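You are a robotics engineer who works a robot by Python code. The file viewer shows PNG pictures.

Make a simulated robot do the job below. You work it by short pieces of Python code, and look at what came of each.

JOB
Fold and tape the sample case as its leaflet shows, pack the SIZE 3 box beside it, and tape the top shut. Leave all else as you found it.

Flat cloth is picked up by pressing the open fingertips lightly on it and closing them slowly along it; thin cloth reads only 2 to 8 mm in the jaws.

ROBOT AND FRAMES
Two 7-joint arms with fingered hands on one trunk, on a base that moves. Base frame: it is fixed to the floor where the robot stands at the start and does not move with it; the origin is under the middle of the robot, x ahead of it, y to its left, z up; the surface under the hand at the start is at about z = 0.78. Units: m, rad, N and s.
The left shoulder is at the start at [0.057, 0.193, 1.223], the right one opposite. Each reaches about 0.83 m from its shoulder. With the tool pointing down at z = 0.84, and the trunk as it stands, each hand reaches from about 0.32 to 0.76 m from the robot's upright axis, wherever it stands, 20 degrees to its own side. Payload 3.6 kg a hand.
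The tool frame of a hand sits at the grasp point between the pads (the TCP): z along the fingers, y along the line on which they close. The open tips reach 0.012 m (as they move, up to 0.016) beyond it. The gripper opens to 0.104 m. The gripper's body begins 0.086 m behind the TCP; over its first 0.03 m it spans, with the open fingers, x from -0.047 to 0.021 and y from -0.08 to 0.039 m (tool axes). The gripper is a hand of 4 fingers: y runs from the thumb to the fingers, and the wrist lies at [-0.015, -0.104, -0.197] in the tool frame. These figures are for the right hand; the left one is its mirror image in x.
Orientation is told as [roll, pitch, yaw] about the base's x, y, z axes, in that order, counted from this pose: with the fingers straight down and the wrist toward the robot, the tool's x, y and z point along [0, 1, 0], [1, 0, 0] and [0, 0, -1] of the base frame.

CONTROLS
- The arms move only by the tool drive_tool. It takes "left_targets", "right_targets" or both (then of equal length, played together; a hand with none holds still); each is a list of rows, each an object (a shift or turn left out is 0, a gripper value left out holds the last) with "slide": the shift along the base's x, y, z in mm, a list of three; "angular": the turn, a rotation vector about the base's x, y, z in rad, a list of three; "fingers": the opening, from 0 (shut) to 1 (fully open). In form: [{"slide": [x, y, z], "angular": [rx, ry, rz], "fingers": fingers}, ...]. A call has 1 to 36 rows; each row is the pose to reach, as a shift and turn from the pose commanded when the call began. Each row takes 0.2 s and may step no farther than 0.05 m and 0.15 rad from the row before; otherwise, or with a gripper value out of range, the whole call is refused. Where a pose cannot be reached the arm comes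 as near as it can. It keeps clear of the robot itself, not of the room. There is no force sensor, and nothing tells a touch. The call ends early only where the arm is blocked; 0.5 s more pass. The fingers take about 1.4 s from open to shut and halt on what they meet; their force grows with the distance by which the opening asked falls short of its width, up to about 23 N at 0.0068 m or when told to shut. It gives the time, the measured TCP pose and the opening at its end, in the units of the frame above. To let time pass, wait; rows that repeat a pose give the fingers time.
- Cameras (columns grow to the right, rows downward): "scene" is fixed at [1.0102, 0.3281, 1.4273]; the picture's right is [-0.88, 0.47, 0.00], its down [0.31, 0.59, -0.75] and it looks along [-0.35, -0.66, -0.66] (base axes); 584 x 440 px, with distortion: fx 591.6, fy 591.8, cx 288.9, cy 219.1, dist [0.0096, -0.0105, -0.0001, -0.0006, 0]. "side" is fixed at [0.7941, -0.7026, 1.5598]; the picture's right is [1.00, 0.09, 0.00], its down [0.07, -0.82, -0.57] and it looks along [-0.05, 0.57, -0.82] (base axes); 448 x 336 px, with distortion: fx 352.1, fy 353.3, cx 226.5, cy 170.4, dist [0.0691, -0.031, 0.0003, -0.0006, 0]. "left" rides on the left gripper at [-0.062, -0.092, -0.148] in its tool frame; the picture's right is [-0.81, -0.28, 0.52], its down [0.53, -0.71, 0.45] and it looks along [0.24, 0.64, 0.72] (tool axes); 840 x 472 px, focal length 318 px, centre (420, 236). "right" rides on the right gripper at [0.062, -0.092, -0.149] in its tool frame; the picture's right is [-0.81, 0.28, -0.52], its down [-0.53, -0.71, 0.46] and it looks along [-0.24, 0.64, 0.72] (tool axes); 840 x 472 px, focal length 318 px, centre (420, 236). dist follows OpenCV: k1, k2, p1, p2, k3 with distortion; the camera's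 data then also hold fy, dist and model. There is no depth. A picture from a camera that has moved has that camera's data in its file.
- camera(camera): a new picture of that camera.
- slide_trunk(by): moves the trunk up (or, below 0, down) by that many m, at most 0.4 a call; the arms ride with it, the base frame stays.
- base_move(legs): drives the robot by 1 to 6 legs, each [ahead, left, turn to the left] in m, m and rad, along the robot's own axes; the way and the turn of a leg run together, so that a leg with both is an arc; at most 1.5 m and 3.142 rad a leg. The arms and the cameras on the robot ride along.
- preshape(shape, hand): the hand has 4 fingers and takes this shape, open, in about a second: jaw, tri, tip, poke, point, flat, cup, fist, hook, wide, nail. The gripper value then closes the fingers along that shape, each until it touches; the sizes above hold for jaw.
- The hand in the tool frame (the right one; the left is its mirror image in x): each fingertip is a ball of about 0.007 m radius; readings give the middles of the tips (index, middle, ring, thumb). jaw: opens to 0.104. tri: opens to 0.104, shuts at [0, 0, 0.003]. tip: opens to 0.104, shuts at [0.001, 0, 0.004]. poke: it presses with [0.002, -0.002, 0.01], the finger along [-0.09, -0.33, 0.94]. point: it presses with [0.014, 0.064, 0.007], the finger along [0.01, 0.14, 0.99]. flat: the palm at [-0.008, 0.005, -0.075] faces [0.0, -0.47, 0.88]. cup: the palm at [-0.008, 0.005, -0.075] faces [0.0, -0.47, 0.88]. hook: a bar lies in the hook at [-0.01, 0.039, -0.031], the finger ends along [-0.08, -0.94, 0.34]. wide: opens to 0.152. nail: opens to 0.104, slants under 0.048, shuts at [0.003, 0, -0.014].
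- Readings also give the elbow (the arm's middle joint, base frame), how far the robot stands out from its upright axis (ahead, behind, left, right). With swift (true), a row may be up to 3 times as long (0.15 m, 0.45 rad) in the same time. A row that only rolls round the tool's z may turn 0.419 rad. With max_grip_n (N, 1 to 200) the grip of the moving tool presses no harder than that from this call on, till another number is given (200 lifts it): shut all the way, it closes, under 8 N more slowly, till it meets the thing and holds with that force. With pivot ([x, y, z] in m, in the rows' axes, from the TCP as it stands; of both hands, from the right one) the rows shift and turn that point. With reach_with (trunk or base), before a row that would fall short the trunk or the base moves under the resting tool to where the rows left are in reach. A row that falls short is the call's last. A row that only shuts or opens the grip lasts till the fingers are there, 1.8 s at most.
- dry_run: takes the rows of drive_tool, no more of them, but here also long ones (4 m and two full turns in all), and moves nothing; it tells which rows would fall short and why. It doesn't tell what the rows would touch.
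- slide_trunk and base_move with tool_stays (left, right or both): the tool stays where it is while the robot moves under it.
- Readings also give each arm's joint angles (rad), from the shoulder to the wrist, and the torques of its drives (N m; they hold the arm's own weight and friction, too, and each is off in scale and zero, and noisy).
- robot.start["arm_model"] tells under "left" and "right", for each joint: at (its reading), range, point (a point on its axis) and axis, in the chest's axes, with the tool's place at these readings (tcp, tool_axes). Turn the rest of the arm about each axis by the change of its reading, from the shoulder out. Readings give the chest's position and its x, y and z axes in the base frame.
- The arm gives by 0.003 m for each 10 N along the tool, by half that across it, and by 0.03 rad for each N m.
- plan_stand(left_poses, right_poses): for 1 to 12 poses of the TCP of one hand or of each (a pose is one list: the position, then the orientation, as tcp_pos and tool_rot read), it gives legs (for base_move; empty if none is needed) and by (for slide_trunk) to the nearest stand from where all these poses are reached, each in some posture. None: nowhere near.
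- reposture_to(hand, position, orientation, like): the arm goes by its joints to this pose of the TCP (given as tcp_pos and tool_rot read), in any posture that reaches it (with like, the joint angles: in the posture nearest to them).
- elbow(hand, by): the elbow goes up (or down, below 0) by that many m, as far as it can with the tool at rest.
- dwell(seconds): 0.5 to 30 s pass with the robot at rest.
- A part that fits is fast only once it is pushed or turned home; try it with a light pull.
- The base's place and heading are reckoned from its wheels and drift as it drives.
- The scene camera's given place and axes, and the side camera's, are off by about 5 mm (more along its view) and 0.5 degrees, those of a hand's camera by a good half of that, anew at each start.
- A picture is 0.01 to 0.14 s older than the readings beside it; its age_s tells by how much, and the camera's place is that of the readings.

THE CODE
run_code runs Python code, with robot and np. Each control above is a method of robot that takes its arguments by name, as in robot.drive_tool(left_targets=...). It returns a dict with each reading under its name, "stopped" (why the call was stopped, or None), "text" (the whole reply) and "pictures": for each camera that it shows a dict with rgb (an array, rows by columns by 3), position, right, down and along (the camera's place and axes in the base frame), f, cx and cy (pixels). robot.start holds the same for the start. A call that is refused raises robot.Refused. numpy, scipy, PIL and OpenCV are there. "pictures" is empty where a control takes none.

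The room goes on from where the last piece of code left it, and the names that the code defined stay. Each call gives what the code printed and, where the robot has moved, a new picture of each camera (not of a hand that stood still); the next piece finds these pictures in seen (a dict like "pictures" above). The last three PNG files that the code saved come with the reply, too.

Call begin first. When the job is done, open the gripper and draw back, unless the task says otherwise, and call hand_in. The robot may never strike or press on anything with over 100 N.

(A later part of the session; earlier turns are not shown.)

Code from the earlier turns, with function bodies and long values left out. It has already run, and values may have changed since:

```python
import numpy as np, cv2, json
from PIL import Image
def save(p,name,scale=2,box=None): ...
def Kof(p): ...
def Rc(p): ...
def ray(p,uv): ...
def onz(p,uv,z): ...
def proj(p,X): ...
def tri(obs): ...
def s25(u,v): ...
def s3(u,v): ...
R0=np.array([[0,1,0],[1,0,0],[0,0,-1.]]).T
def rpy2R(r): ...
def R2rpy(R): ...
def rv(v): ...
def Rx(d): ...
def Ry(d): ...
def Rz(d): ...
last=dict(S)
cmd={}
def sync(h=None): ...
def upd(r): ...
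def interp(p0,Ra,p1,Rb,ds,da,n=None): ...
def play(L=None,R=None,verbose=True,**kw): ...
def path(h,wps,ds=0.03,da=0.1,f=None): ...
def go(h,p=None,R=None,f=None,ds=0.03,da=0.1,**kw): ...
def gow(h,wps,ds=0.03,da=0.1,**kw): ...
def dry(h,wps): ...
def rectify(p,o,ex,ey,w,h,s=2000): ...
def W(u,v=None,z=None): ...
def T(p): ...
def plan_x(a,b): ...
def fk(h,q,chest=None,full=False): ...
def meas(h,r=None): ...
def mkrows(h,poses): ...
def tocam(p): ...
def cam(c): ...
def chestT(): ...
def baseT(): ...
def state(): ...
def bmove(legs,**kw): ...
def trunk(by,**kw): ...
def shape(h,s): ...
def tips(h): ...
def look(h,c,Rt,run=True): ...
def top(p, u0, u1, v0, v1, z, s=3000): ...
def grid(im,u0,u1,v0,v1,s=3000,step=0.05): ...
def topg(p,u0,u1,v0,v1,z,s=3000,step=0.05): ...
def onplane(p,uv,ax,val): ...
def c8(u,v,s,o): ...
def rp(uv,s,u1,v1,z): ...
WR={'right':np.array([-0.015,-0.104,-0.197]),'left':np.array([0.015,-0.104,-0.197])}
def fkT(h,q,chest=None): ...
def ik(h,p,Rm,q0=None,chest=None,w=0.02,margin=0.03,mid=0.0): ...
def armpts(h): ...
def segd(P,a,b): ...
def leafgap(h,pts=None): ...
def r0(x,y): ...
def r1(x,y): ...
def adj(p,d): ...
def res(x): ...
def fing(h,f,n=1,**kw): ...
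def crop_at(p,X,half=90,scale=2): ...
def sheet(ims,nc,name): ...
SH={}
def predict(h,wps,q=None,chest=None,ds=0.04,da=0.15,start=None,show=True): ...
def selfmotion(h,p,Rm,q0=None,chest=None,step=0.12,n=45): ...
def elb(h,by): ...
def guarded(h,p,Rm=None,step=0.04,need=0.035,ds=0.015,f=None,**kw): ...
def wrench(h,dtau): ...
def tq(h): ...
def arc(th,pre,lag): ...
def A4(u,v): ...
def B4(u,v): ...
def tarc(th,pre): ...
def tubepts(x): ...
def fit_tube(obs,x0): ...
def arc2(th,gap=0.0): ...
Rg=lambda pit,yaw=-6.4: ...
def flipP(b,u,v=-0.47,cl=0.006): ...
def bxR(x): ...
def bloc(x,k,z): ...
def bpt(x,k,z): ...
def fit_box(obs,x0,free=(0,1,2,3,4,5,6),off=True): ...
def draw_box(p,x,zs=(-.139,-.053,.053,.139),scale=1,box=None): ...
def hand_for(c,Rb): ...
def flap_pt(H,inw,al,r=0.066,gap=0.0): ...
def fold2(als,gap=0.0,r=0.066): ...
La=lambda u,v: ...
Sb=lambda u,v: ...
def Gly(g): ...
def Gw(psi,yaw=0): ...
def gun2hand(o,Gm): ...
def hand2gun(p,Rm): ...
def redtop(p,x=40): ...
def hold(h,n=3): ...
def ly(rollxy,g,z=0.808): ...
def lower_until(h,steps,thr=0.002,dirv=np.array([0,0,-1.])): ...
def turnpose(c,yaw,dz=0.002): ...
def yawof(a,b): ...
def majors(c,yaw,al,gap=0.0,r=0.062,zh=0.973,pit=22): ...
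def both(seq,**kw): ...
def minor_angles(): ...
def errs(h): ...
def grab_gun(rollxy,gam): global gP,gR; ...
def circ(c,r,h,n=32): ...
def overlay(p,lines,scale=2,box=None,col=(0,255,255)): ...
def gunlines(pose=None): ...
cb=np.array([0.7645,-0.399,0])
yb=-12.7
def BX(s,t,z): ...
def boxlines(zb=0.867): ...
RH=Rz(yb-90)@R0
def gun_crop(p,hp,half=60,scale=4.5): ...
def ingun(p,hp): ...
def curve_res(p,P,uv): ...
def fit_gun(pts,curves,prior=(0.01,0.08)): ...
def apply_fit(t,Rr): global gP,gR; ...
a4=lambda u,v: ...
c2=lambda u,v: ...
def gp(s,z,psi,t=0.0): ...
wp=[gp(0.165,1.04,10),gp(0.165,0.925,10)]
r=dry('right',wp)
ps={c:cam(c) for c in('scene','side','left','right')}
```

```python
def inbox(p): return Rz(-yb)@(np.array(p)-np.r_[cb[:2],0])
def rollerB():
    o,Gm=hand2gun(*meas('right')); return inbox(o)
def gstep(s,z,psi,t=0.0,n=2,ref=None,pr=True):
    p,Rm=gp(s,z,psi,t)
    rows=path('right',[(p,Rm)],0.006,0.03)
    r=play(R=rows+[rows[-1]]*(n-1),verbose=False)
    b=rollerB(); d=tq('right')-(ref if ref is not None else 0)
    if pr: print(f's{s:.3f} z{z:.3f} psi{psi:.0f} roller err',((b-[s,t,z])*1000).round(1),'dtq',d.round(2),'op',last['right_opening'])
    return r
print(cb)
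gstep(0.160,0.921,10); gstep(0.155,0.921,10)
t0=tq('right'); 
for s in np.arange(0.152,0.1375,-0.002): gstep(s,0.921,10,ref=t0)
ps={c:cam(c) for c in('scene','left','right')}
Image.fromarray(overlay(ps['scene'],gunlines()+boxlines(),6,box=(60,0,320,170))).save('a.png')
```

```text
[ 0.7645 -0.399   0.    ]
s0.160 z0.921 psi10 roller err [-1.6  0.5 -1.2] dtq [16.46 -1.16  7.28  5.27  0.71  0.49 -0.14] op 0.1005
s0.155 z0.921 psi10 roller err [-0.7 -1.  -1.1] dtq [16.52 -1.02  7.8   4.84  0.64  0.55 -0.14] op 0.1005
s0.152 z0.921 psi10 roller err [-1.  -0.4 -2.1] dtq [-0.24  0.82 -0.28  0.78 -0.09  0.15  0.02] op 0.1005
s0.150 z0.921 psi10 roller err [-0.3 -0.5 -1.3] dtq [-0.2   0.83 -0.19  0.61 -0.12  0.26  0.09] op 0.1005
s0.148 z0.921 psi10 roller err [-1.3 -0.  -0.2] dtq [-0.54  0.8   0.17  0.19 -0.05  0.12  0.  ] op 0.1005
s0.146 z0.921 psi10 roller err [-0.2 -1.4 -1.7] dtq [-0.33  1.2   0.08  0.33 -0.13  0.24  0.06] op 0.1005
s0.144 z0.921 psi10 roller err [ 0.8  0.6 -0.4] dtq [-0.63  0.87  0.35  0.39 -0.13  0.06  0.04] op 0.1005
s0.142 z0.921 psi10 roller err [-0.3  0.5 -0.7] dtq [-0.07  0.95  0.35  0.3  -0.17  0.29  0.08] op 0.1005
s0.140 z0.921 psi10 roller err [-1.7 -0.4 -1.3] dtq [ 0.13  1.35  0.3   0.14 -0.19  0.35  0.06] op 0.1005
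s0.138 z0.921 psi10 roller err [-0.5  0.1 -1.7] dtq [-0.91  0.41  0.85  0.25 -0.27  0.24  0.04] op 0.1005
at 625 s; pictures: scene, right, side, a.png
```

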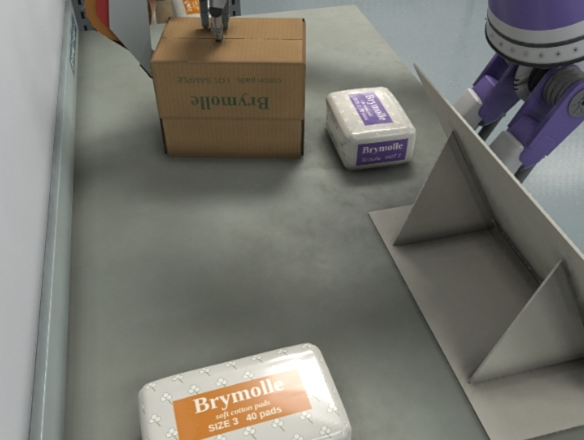

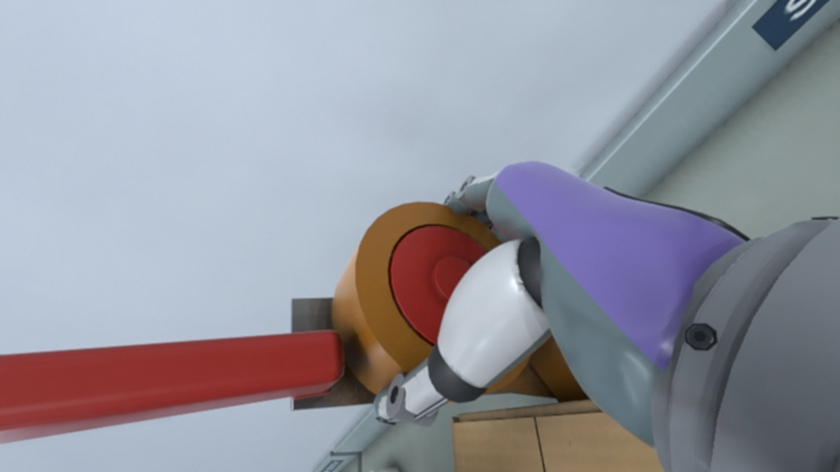

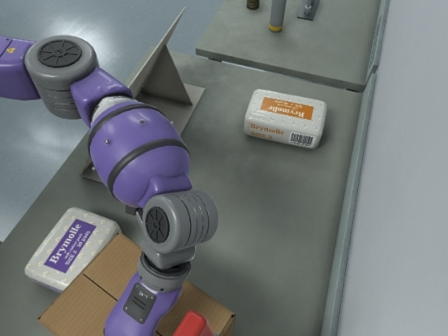

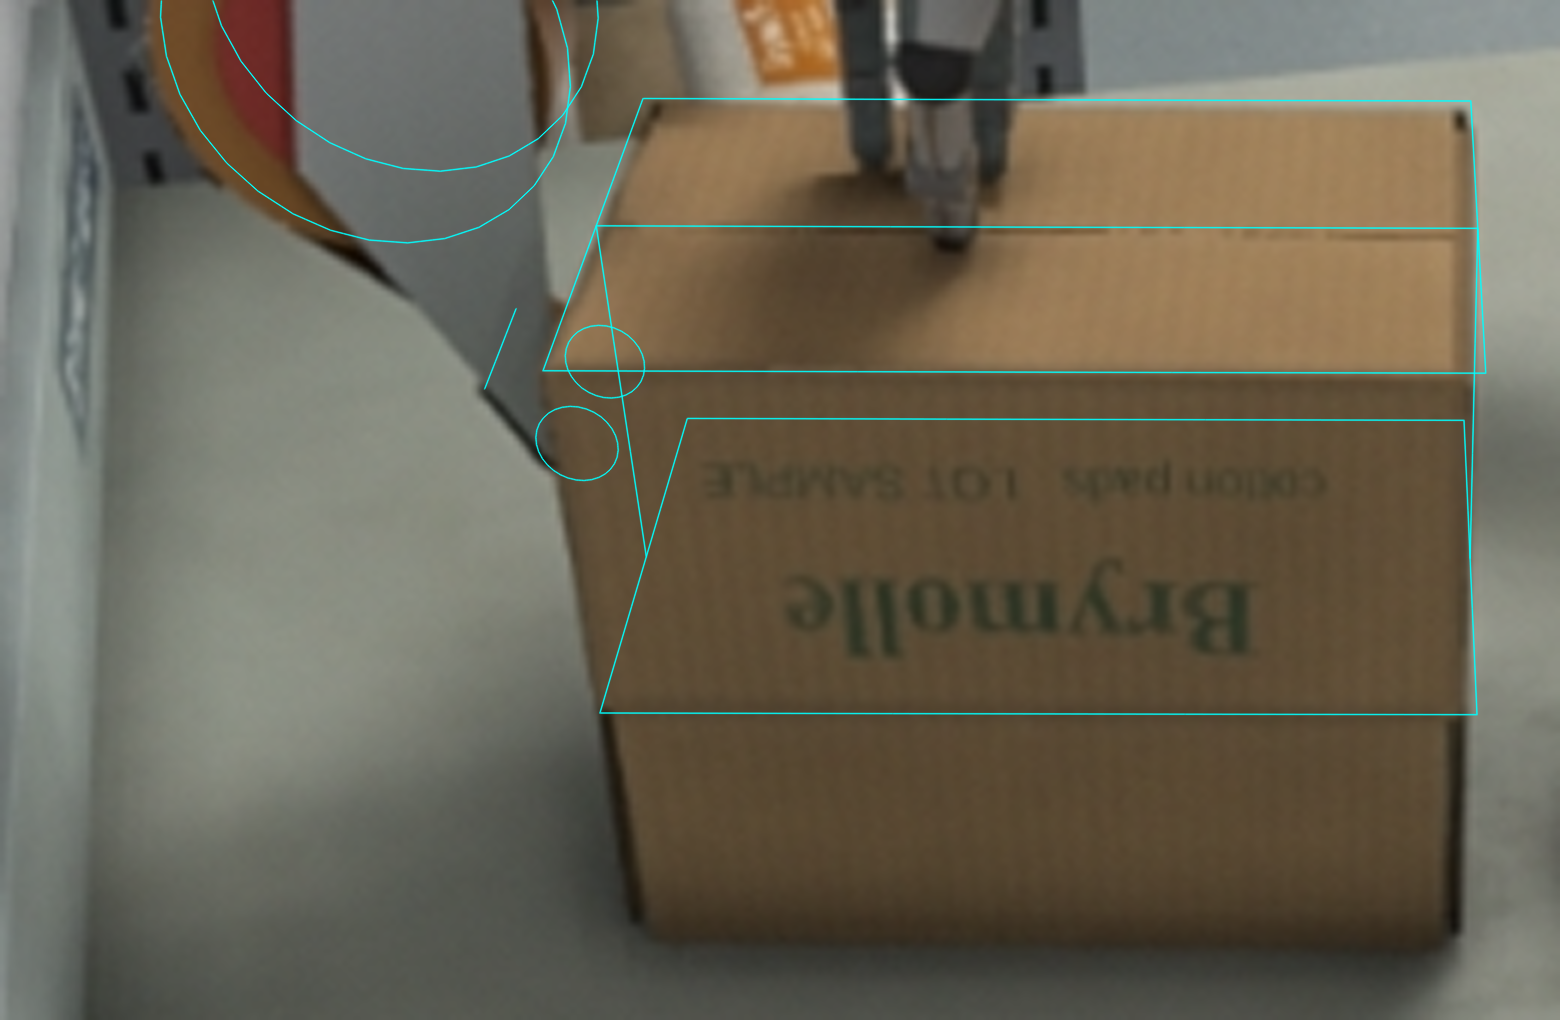

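```python
def jac_at(h,pt):
    a,b,pts,axs=fkT(h,last[h+'_joint angles']); return np.cross(axs,np.array(pt)-pts)
J=jac_at('right',hand2gun(*meas('right'))[0]); print('tau per N pushing -s',(J@(Rz(yb)@[-1,0,0])).round(3),'down',(J@[0,0,-1]).round(3))
ref_s=ps['scene']['rgb'].copy()
for s in [0.136,0.134,0.132]: gstep(s,0.921,10,ref=t0)
ps={c:cam(c) for c in('scene','left','right')}
Image.fromarray(overlay(ps['scene'],gunlines()+boxlines(),6,box=(60,0,320,170))).save('a.png')
print(errs('left'))
```

```text
tau per N pushing -s [-0.299 -0.323 -0.22   0.285  0.071 -0.216  0.073] down [-0.625  0.1   -0.413 -0.225 -0.083 -0.052 -0.056]
s0.136 z0.921 psi10 roller err [ 0.9 -0.4 -0.8] dtq [-1.21  0.04  0.53  0.56 -0.2  -0.09  0.  ] op 0.1004
s0.134 z0.921 psi10 roller err [ 1.7 -1.3 -1.8] dtq [-1.76 -0.6   0.13  1.44 -0.12 -0.68  0.15] op 0.1003
s0.132 z0.921 psi10 roller err [ 2.  -3.2  0.1] dtq [-1.8  -1.49  0.06  1.45  0.02 -1.06  0.24] op 0.1003
(array([-0.9, -4.3,  7. ]), 0.4)
at 627 s; pictures: scene, right, side, a.png
```

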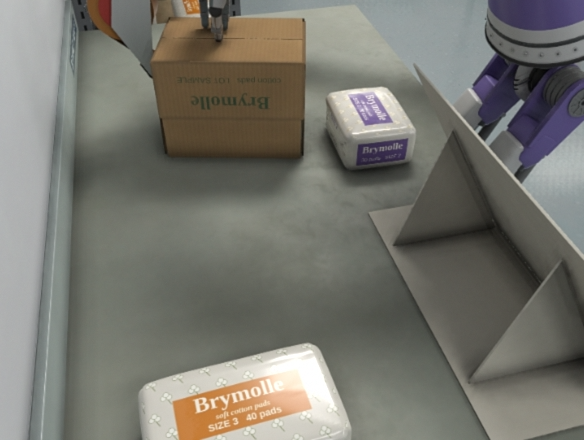

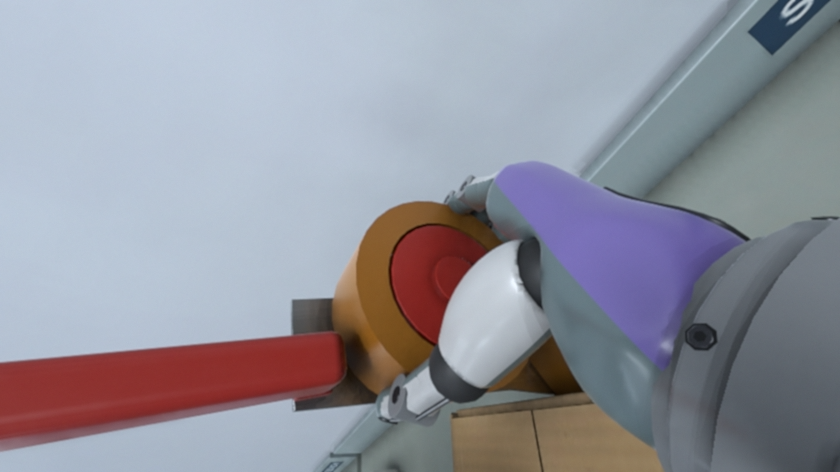

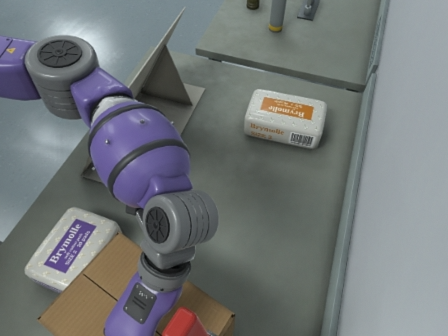

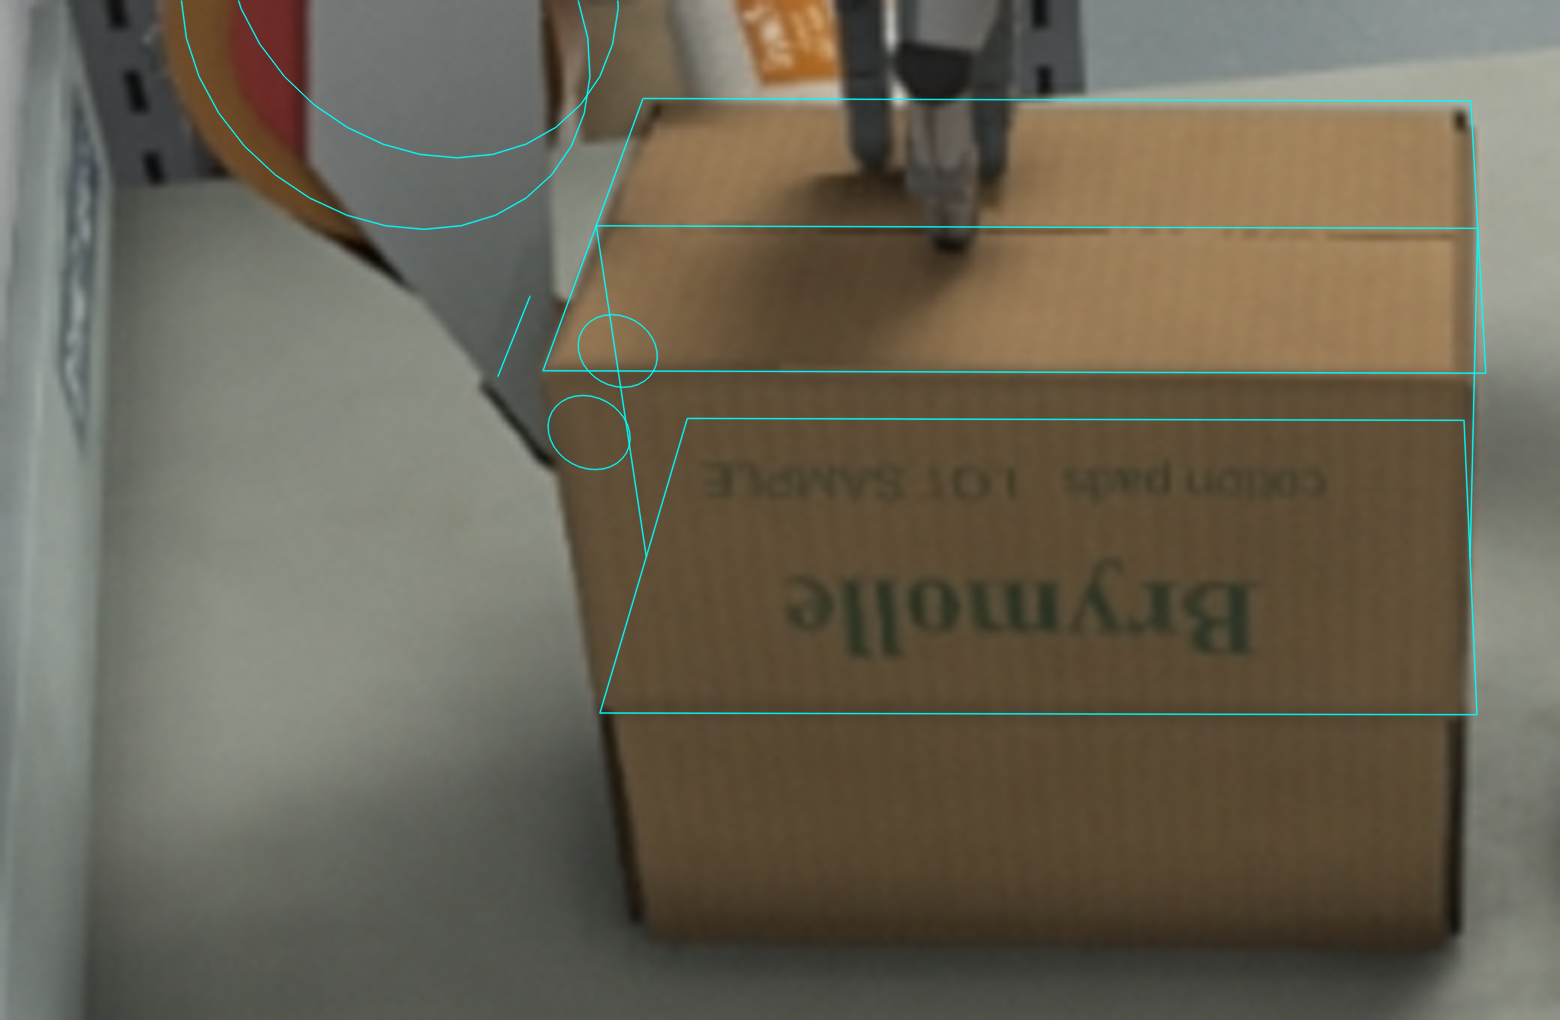

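```python
hold('right',2)
for z in [0.927,0.935,0.945,0.955,0.965]: gstep(0.1325,z,10,ref=t0,n=1)
ps={c:cam(c) for c in('scene','left','right')}
Image.fromarray(overlay(ps['scene'],gunlines()+boxlines(),6,box=(60,0,320,170))).save('a.png')
save(ps['left'],'b.png',3,box=(100,250,500,472))
print(errs('left'))
```

```text
s0.133 z0.927 psi10 roller err [ 2.9 -1.3 -0.7] dtq [-1.75 -1.26 -0.14  2.26  0.12 -1.11  0.31] op 0.1003
s0.133 z0.935 psi10 roller err [ 3.4 -2.1 -0.4] dtq [-0.86 -0.59 -0.06  1.32  0.18 -0.77  0.31] op 0.1002
s0.133 z0.945 psi10 roller err [ 2.2 -0.8 -1.9] dtq [-0.92 -0.72 -0.04  1.3   0.15 -0.79  0.31] op 0.1002
s0.133 z0.955 psi10 roller err [ 3.2 -0.8 -1.6] dtq [-1.12 -0.84  0.06  0.7   0.08 -0.93  0.3 ] op 0.1002
s0.133 z0.965 psi10 roller err [ 3.1 -1.  -0.9] dtq [-1.46 -1.59  1.67 -0.35 -0.06 -0.68  0.28] op 0.1002
(array([-0.8, -4.3,  7. ]), 0.4)
at 632 s; pictures: scene, right, side, a.png, b.png
```

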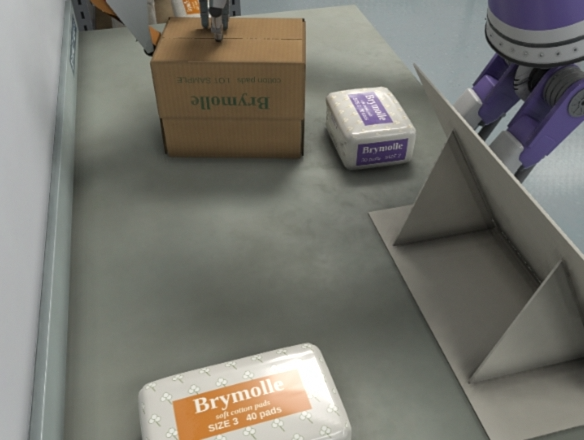

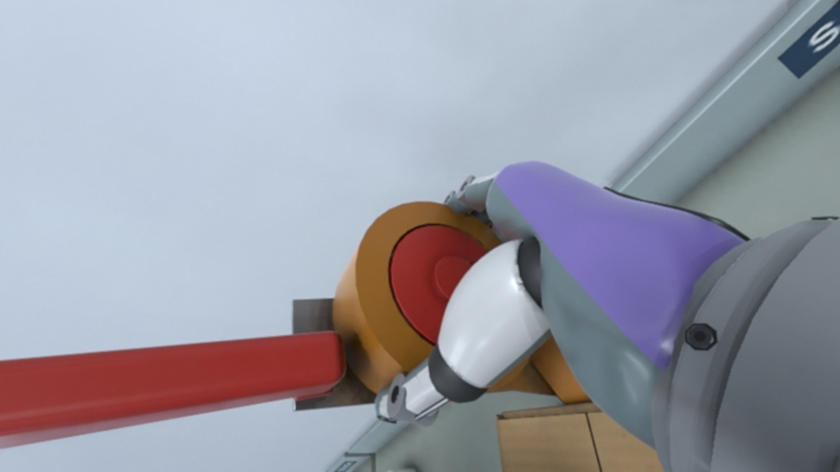

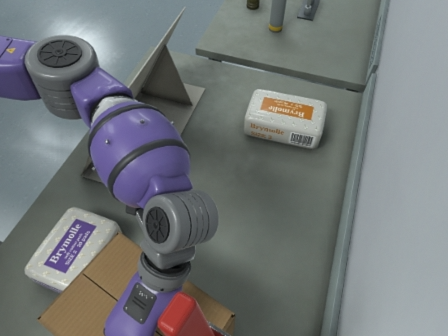

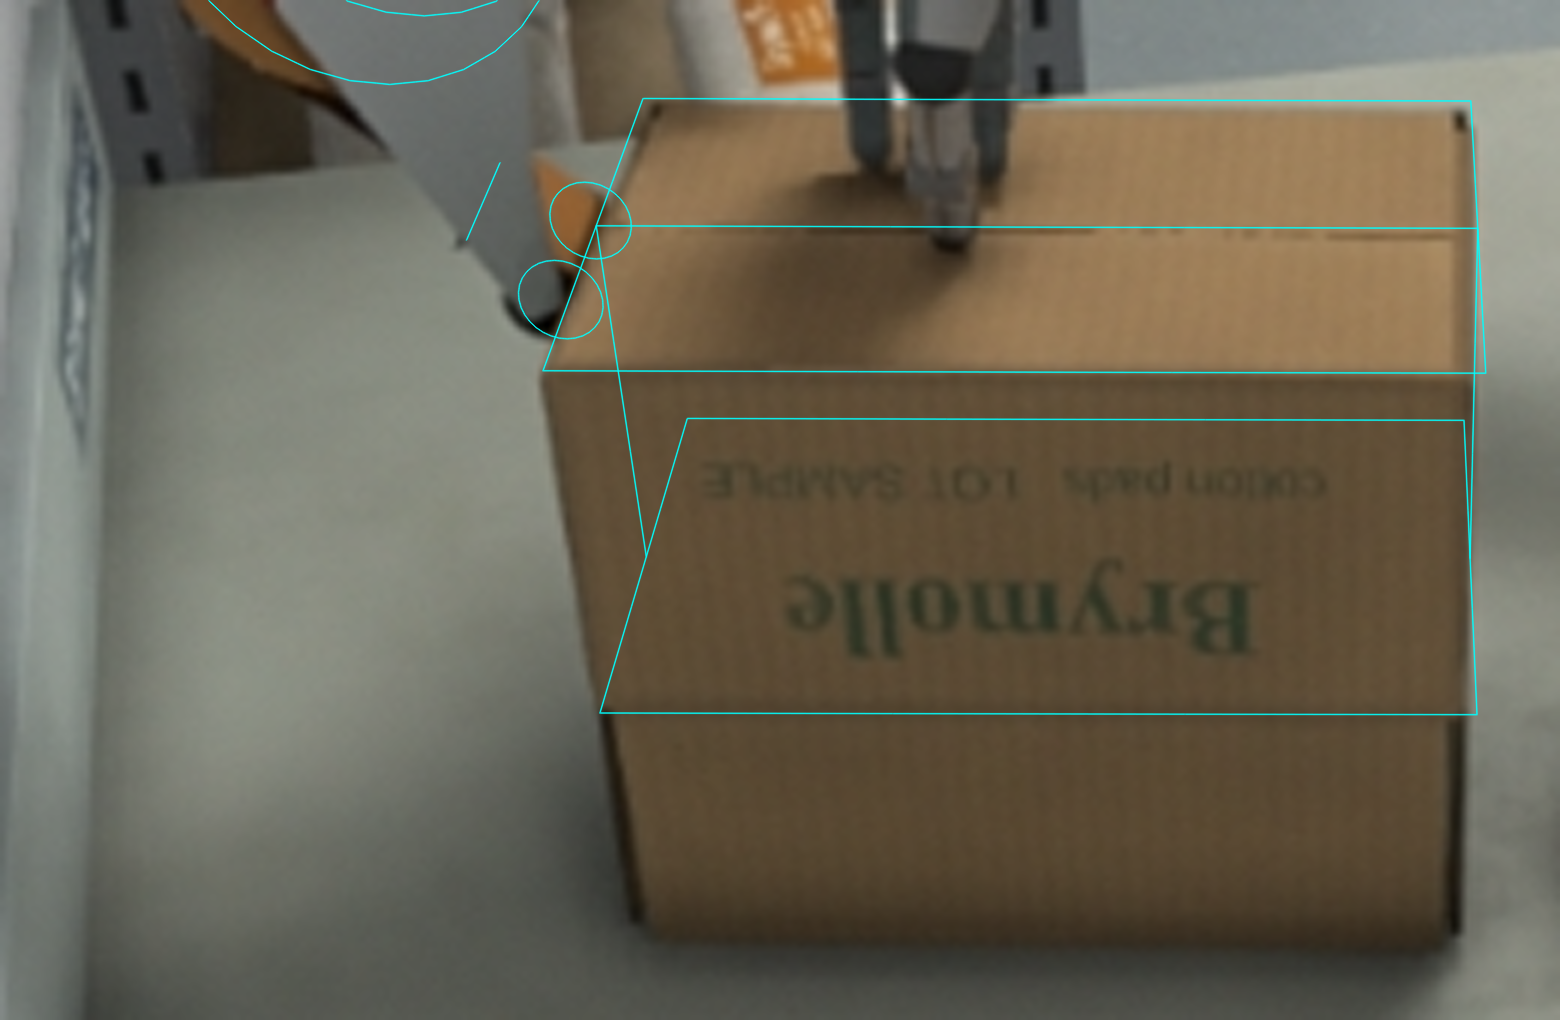

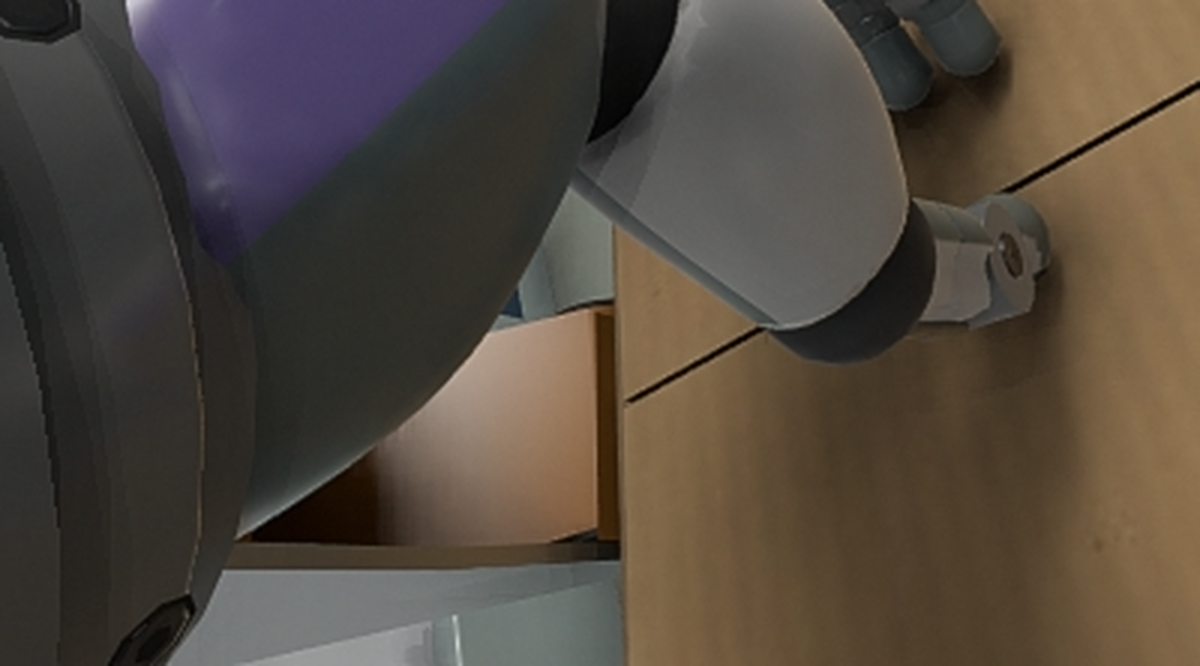

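```python
p=ps['left']
for px in [(304,352.7),(306,430),(309,384),(691,171)]:
    print(px, inbox(onz(p,px,0.975)), inbox(onz(p,px,0.971)))
```

```text
(304, 352.7) [ 0.1244 -0.0191  0.975 ] [ 0.1286 -0.0219  0.971 ]
(306, 430) [0.1252 0.0299 0.975 ] [0.1294 0.0284 0.971 ]
(309, 384) [0.1211 0.0041 0.975 ] [0.1252 0.0019 0.971 ]
(691, 171) [-0.1224  0.0074  0.975 ] [-0.1245  0.0053  0.971 ]
at 632 s; pictures: none, as the robot has not moved
```

```python
for s,z in [(0.1325,0.971),(0.1315,0.976),(0.129,0.980),(0.125,0.982),(0.120,0.982),(0.114,0.982),(0.106,0.982)]: gstep(s,z,10,ref=t0,n=1)
ps={c:cam(c) for c in('scene','left','right')}
Image.fromarray(overlay(ps['scene'],gunlines()+boxlines(),6,box=(60,0,320,170))).save('a.png')
save(ps['left'],'b.png',3,box=(100,250,500,472))
print(errs('left'))
```

```text
s0.133 z0.971 psi10 roller err [ 3.1 -1.  -2.7] dtq [-0.84 -1.1   1.18  0.04  0.04 -0.6   0.34] op 0.1002
s0.132 z0.976 psi10 roller err [ 2.1 -0.3 -0.6] dtq [-2.47 -0.78 -0.3  -0.36 -0.13 -0.89  0.2 ] op 0.1002
s0.129 z0.980 psi10 roller err [1.7 0.7 0. ] dtq [-1.69 -0.01  0.11 -1.81 -0.34 -0.22  0.08] op 0.1
s0.125 z0.982 psi10 roller err [0.1 1.2 1.4] dtq [-2.71 -0.7  -0.82 -3.36 -0.57 -0.56  0.  ] op 0.1002
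s0.120 z0.982 psi10 roller err [-0.6  0.7  1. ] dtq [-3.91  1.34 -1.42 -3.98 -0.82 -0.2  -0.15] op 0.1002
s0.114 z0.982 psi10 roller err [ 0.5 -0.   1.6] dtq [-3.68  1.29 -1.79 -4.45 -0.84 -0.16 -0.18] op 0.101
s0.106 z0.982 psi10 roller err [-0.8  0.2  3.2] dtq [-4.64  0.82 -2.36 -4.61 -1.   -0.47 -0.25] op 0.1013
(array([-1.1, -4.2,  7. ]), 0.2)
at 636 s; pictures: scene, right, side, a.png, b.png
```

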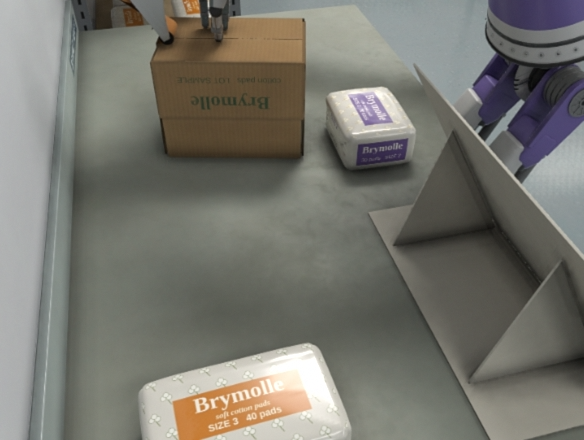

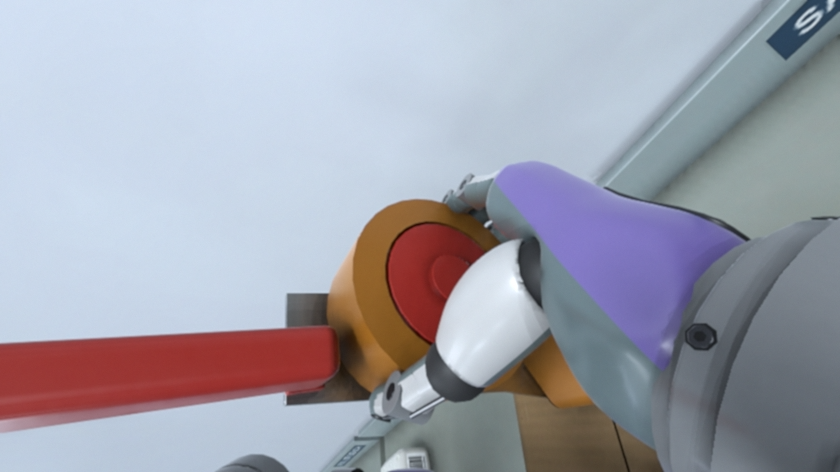

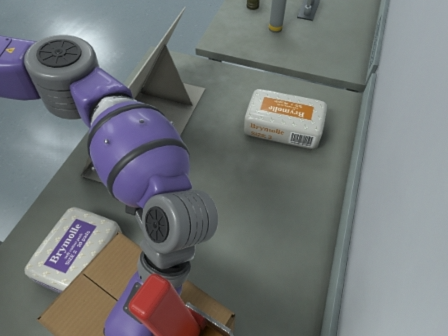

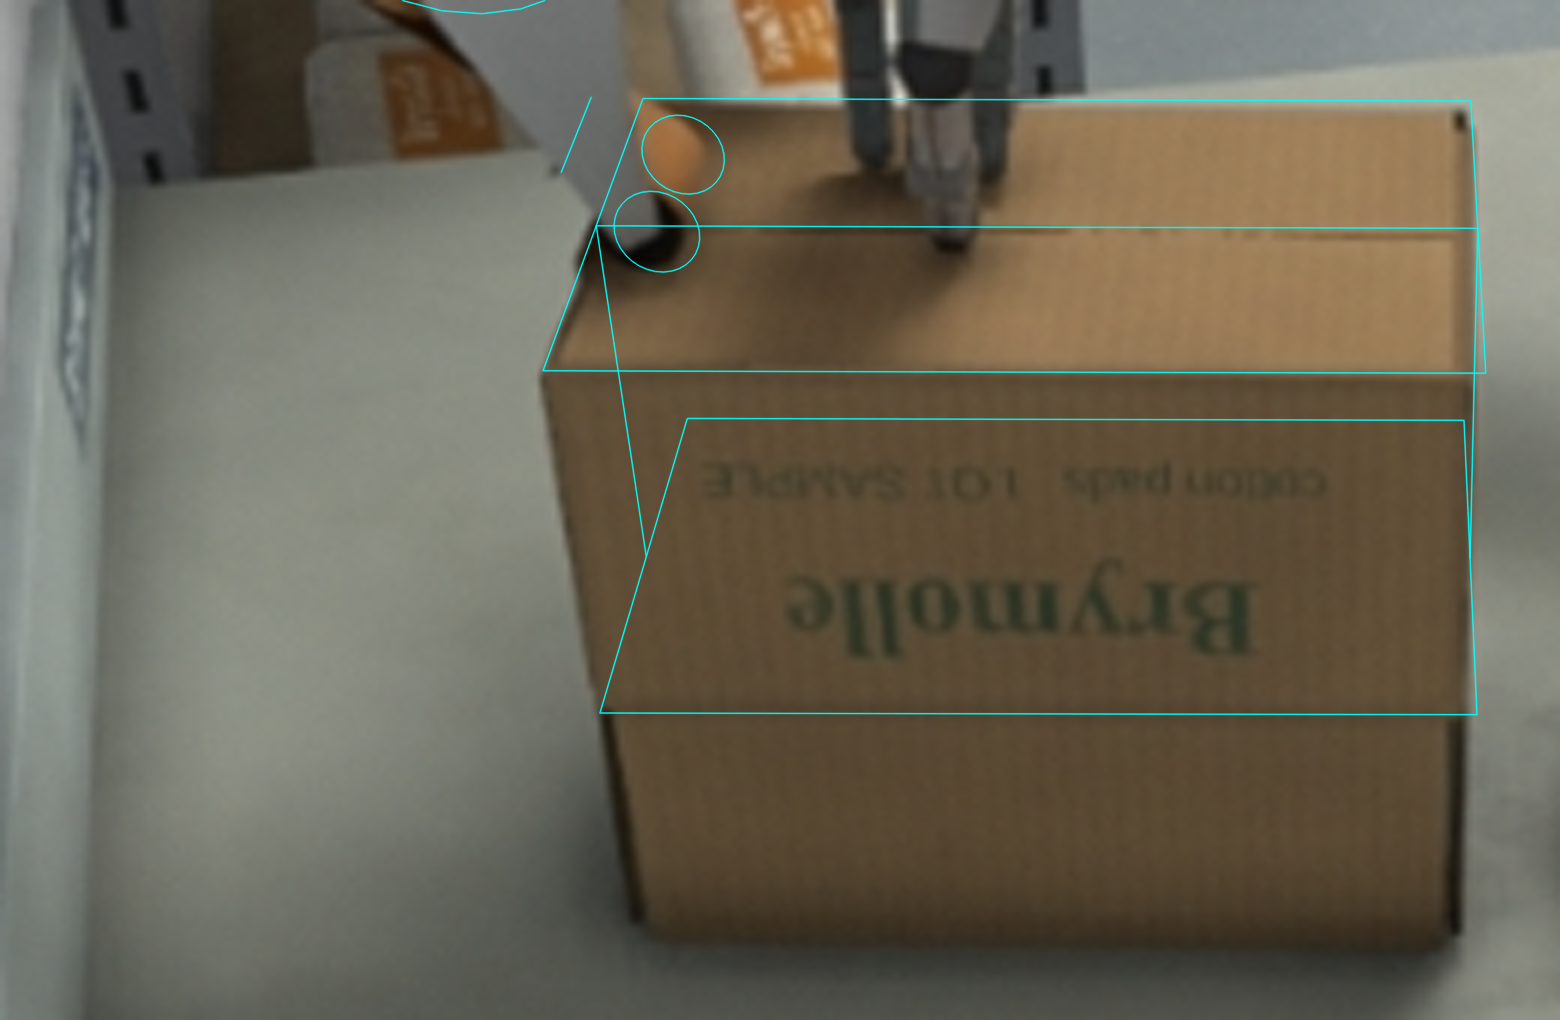

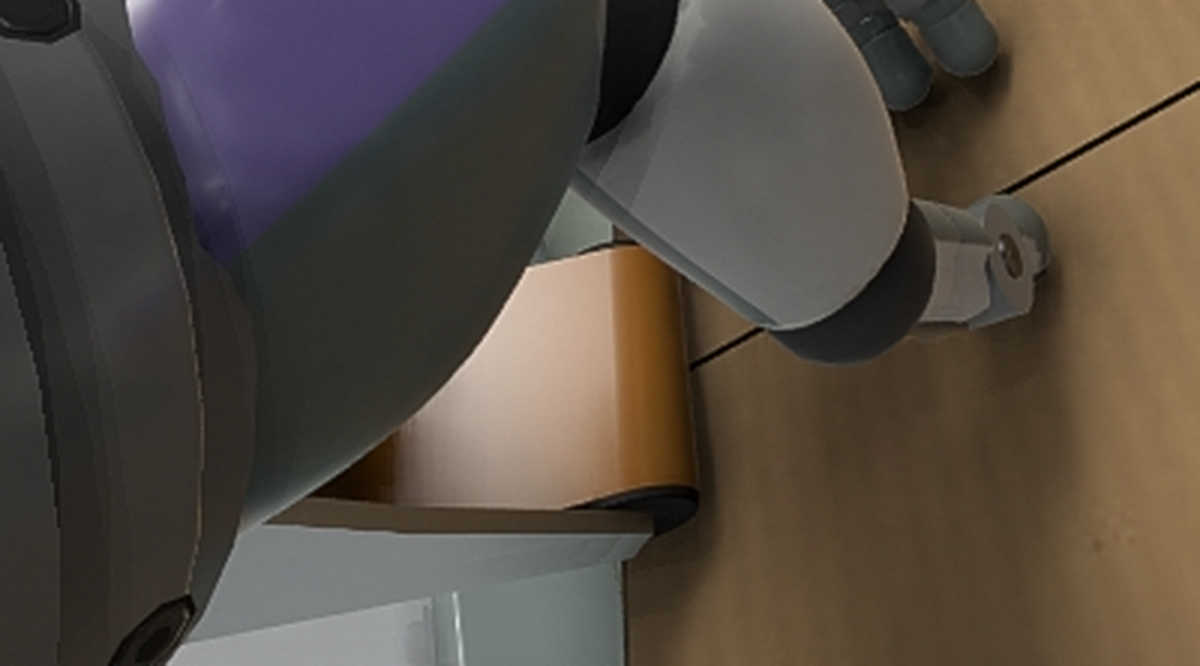

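```python
print(SH.keys(), SH['jaw'] if 'jaw' in SH else None)
print({k:v for k,v in last.items() if 'stands' in k or 'out' in k})
for tilt in (20,25,30):
  for s in (-0.04,-0.08):
    RL=Rz(yb-90)@Ry(-tilt)@R0; p=BX(s,0.066,0.985)
    w=p+RL@WR['left']; sh=armpts('left')[0]
    print(tilt,s,'wrist',w,'reach now',np.linalg.norm(w-sh).round(3),'base-0.07',np.linalg.norm(w-sh+[0.07,0,0]).round(3))
o,Gm=BX(-0.135,0,0.905),Gw(55,yb); print('handle end',o+Gm@[-0.292,0.037,0], 'at top', BX(-0.135,0,0.975)+Gm@[-0.292,0.037,0])
```

```text
dict_keys([('jaw', 1), ('jaw', 0.5), ('jaw', 0), ('wide', 1), ('wide', 0.8), ('wide', 0), ('tip', 1), ('tip', 0), ('hook', 1), ('hook', 0.5), ('hook', 0), ('fist', 1), ('fist', 0), ('flat', 1), ('flat', 0.5), ('flat', 0), ('cup', 1), ('cup', 0), ('point', 1), ('poke', 1)]) None
{'stands out': [0.761, 0.26, 0.343, 0.409], "left joints allow a turn about the tool's z of": [0.524, -3.665], "right joints allow a turn about the tool's z of": [1.396, -0.349], 'right hand out of reach, approached as far as the arm can': 'row 3 (row 3: joint 4 at its end (1 is at the shoulder); short by 0.013 m and 0.0 rad)', 'left hand out of reach, approached as far as the arm can': 'row 1'}
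20 -0.04 wrist [ 0.7909 -0.1681  1.1345] reach now 0.533 base-0.07 0.601
20 -0.08 wrist [ 0.7519 -0.1593  1.1345] reach now 0.496 base-0.07 0.564
25 -0.04 wrist [ 0.7936 -0.1559  1.1196] reach now 0.54 base-0.07 0.608
25 -0.08 wrist [ 0.7546 -0.1472  1.1196] reach now 0.504 base-0.07 0.572
30 -0.04 wrist [ 0.7961 -0.1452  1.1036] reach now 0.548 base-0.07 0.615
30 -0.08 wrist [ 0.7571 -0.1364  1.1036] reach now 0.512 base-0.07 0.579
handle end [ 0.4202 -0.3214  1.1028] at top [ 0.4202 -0.3214  1.1728]
at 636 s; pictures: none, as the robot has not moved
```

```python
go('left',BX(0.015,0,0.990),RH,ds=0.004); hold('left',1)
go('left',BX(0.0,0.005,1.015),RH,ds=0.012)
print('gun',rollerB(),(tq('right')-t0).round(2))
RL=Rz(yb-90)@Ry(-22)@R0
predict('left',[(BX(-0.075,0.066,1.01),RL),(BX(-0.075,0.066,0.98),RL)])
guarded('left',BX(-0.075,0.066,1.01),RL,f=0.0)
fing('left',0.0)
print(tips('left')); state()
ps={c:cam(c) for c in('scene','left')}
Image.fromarray(overlay(ps['scene'],[],6,box=(60,0,320,170))).save('a.png')
```

```text
left at [ 0.7792 -0.4033  0.9893] err mm [ 0.  -1.  -0.7] deg [0.4 0.1 0. ] op 0.0385
left at [ 0.7663 -0.3956  1.0141] err mm [ 0.8 -1.4 -0.9] deg [ 0.3 -0.   0. ] op 0.0387
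gun [0.1045 0.0006 0.984 ] [-5.3   0.53 -2.22 -4.85 -1.06 -0.33 -0.23]
left [ 0.7058 -0.3181  1.01  ] err 0.000 q [ 1.68  0.84 -1.36  1.38  2.4  -1.29 -1.44] el [ 0.49 -0.03  1.17] wr [ 0.76 -0.16  1.15] leaf [0.072 0.06  0.164 0.117]
left [ 0.7058 -0.3181  0.98  ] err 0.000 q [ 1.63  0.82 -1.37  1.35  2.39 -1.27 -1.5 ] el [ 0.49 -0.04  1.16] wr [ 0.76 -0.16  1.12] leaf [0.061 0.043 0.158 0.106]
left at [ 0.7068 -0.3174  1.0081] gap [0.074 0.062 0.165 0.117] q [ 1.7   0.84 -1.38  1.39  2.41 -1.28 -1.44]
[[ 0.7005 -0.3181  1.0054]
 [ 0.7172 -0.3231  1.0055]
 [ 0.7329 -0.3284  1.0083]
 [ 0.7077 -0.321   1.0097]]
left [ 0.7065 -0.3178  1.008 ] [   0.   -21.6 -102.9] op 0.0001 jaw q [ 1.7   0.83 -1.38  1.39  2.41 -1.28 -1.44] el [ 0.5  -0.03  1.17]
right [ 0.9071 -0.4258  1.1028] [ 94.8  20.6 -12.7] op 0.1017 wide q [ 1.79  0.58 -1.67  1.38  2.47  0.12  0.92] el [ 0.55 -0.78  1.18]
t 642.1 base [ 0.2195 -0.4405  0.0046] chest [ 0.2545 -0.4389  1.2344] bow 22.6 trunk [-0.455, 0.082]
at 642 s; pictures: scene, left, side, a.png
```

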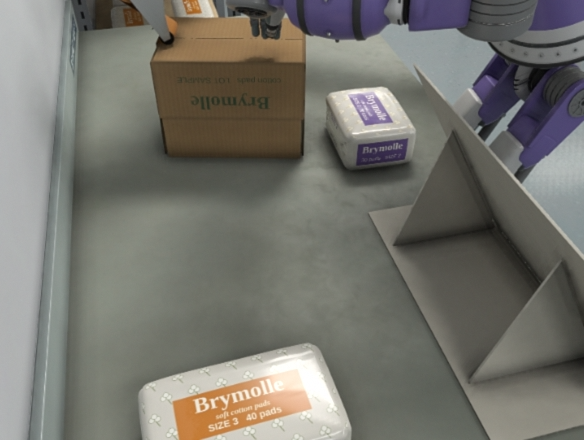

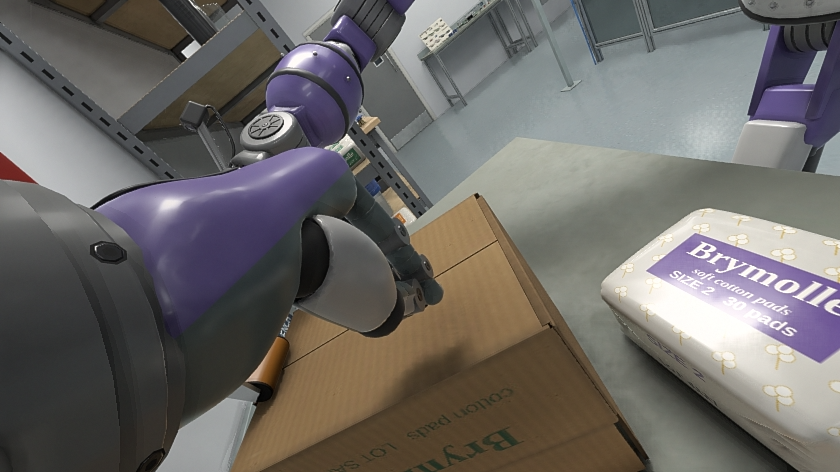

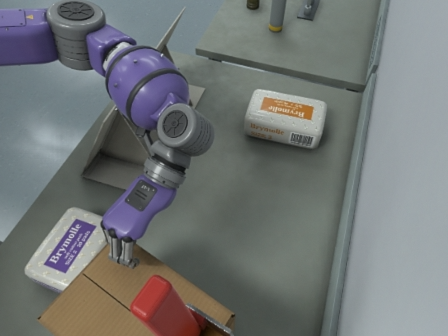

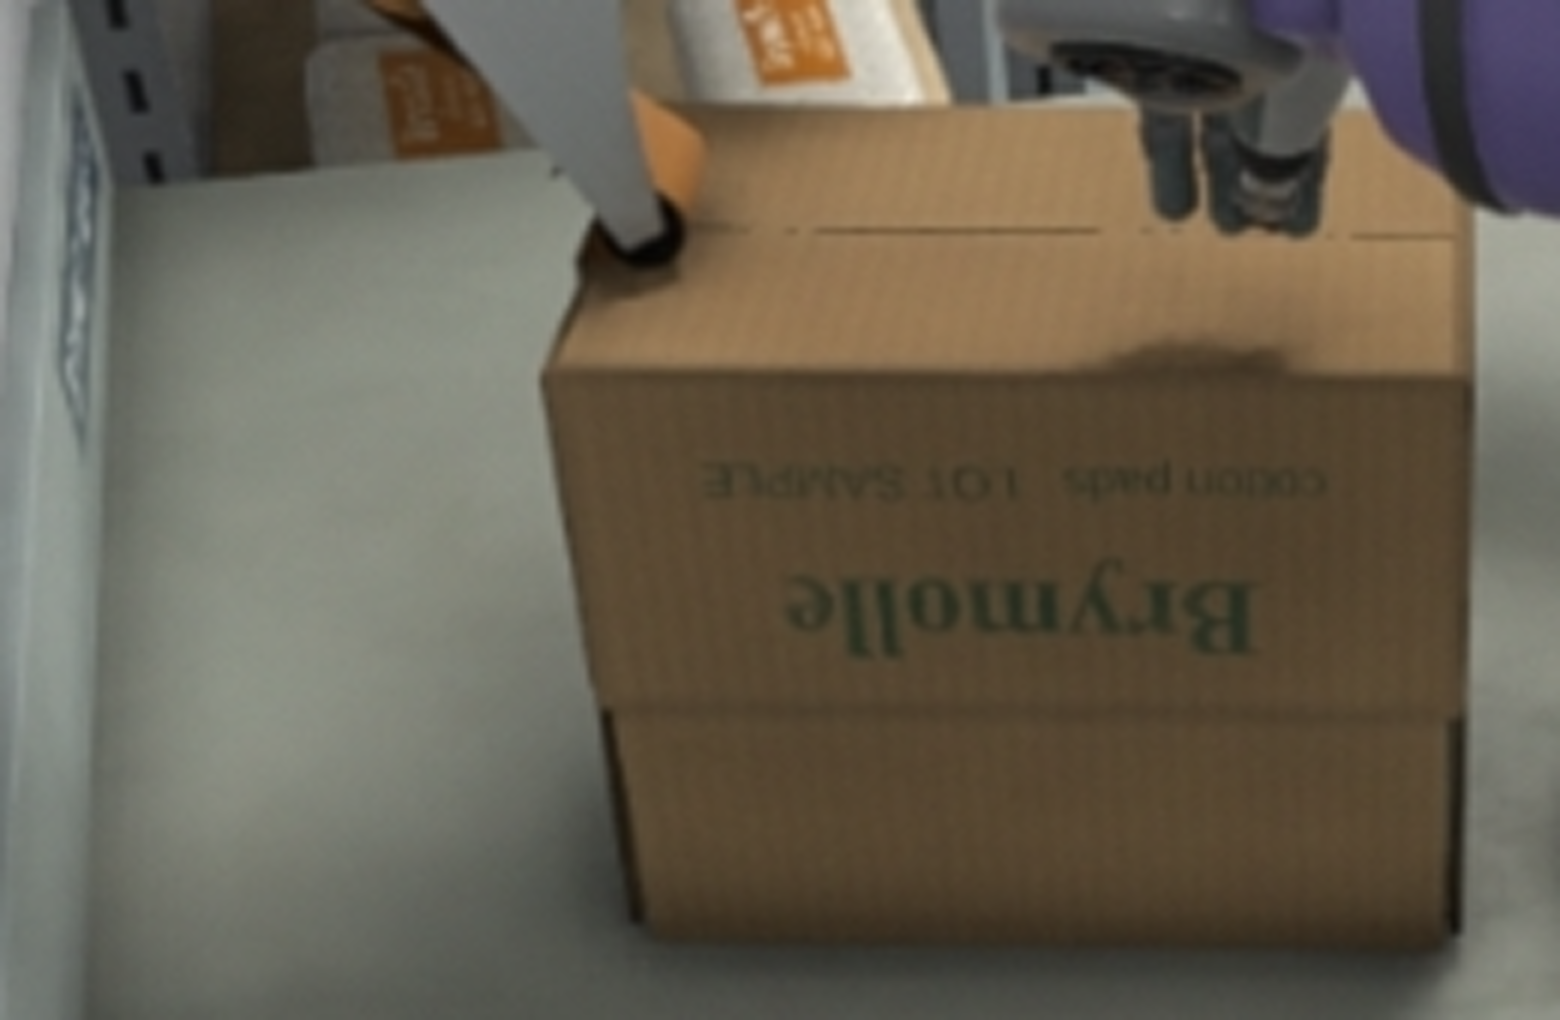

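```python
go('left',BX(-0.075,0.066,0.990),RL,ds=0.008)
lower_until('left',[0.004,0.007,0.009,0.011],thr=0.0045)
print(cmd['left'][0],errs('left'),leafgap('left'))
for s,psi in [(0.095,12),(0.08,16),(0.06,22),(0.04,28)]: gstep(s,0.982,psi,t=0.0003,ref=t0,n=1)
ps={c:cam(c) for c in('scene','left')}
Image.fromarray(overlay(ps['scene'],gunlines(),6,box=(60,0,320,170))).save('a.png')
```

```text
left at [ 0.7064 -0.3188  0.9885] err mm [ 0.6 -0.7 -1.5] deg [ 0.4 -0.1 -0.2] op 0.0001
   0.004 -0.0024 [-1.8  1.9  0.2]
   0.007 0.0007 [-1.   0.4 -3.1]
   0.009 0.0024 [-0.6  0.8 -6.2]
   0.011 0.0038 [-1.5 -0.1 -9.2]
[ 0.7058 -0.3181  0.979 ] (array([-0.1, -1.3,  3.8]), 0.3) [0.061 0.045 0.159 0.107]
s0.095 z0.982 psi12 roller err [ 0.3 -0.1  2.5] dtq [-5.19  0.62 -2.47 -4.5  -0.98 -0.62 -0.24] op 0.1017
s0.080 z0.982 psi16 roller err [-1.7 -0.3  1.7] dtq [-6.1   0.25 -1.94 -5.01 -1.07 -0.62 -0.16] op 0.1014
s0.060 z0.982 psi22 roller err [-0.8 -0.2  1.9] dtq [-6.41  1.48 -1.21 -4.23 -1.   -0.38 -0.06] op 0.1014
s0.040 z0.982 psi28 roller err [0.6 2.6 1.5] dtq [-7.1   1.32 -1.47 -3.68 -0.92 -0.59 -0.02] op 0.1011
at 650 s; pictures: scene, right, left, side, a.png
```

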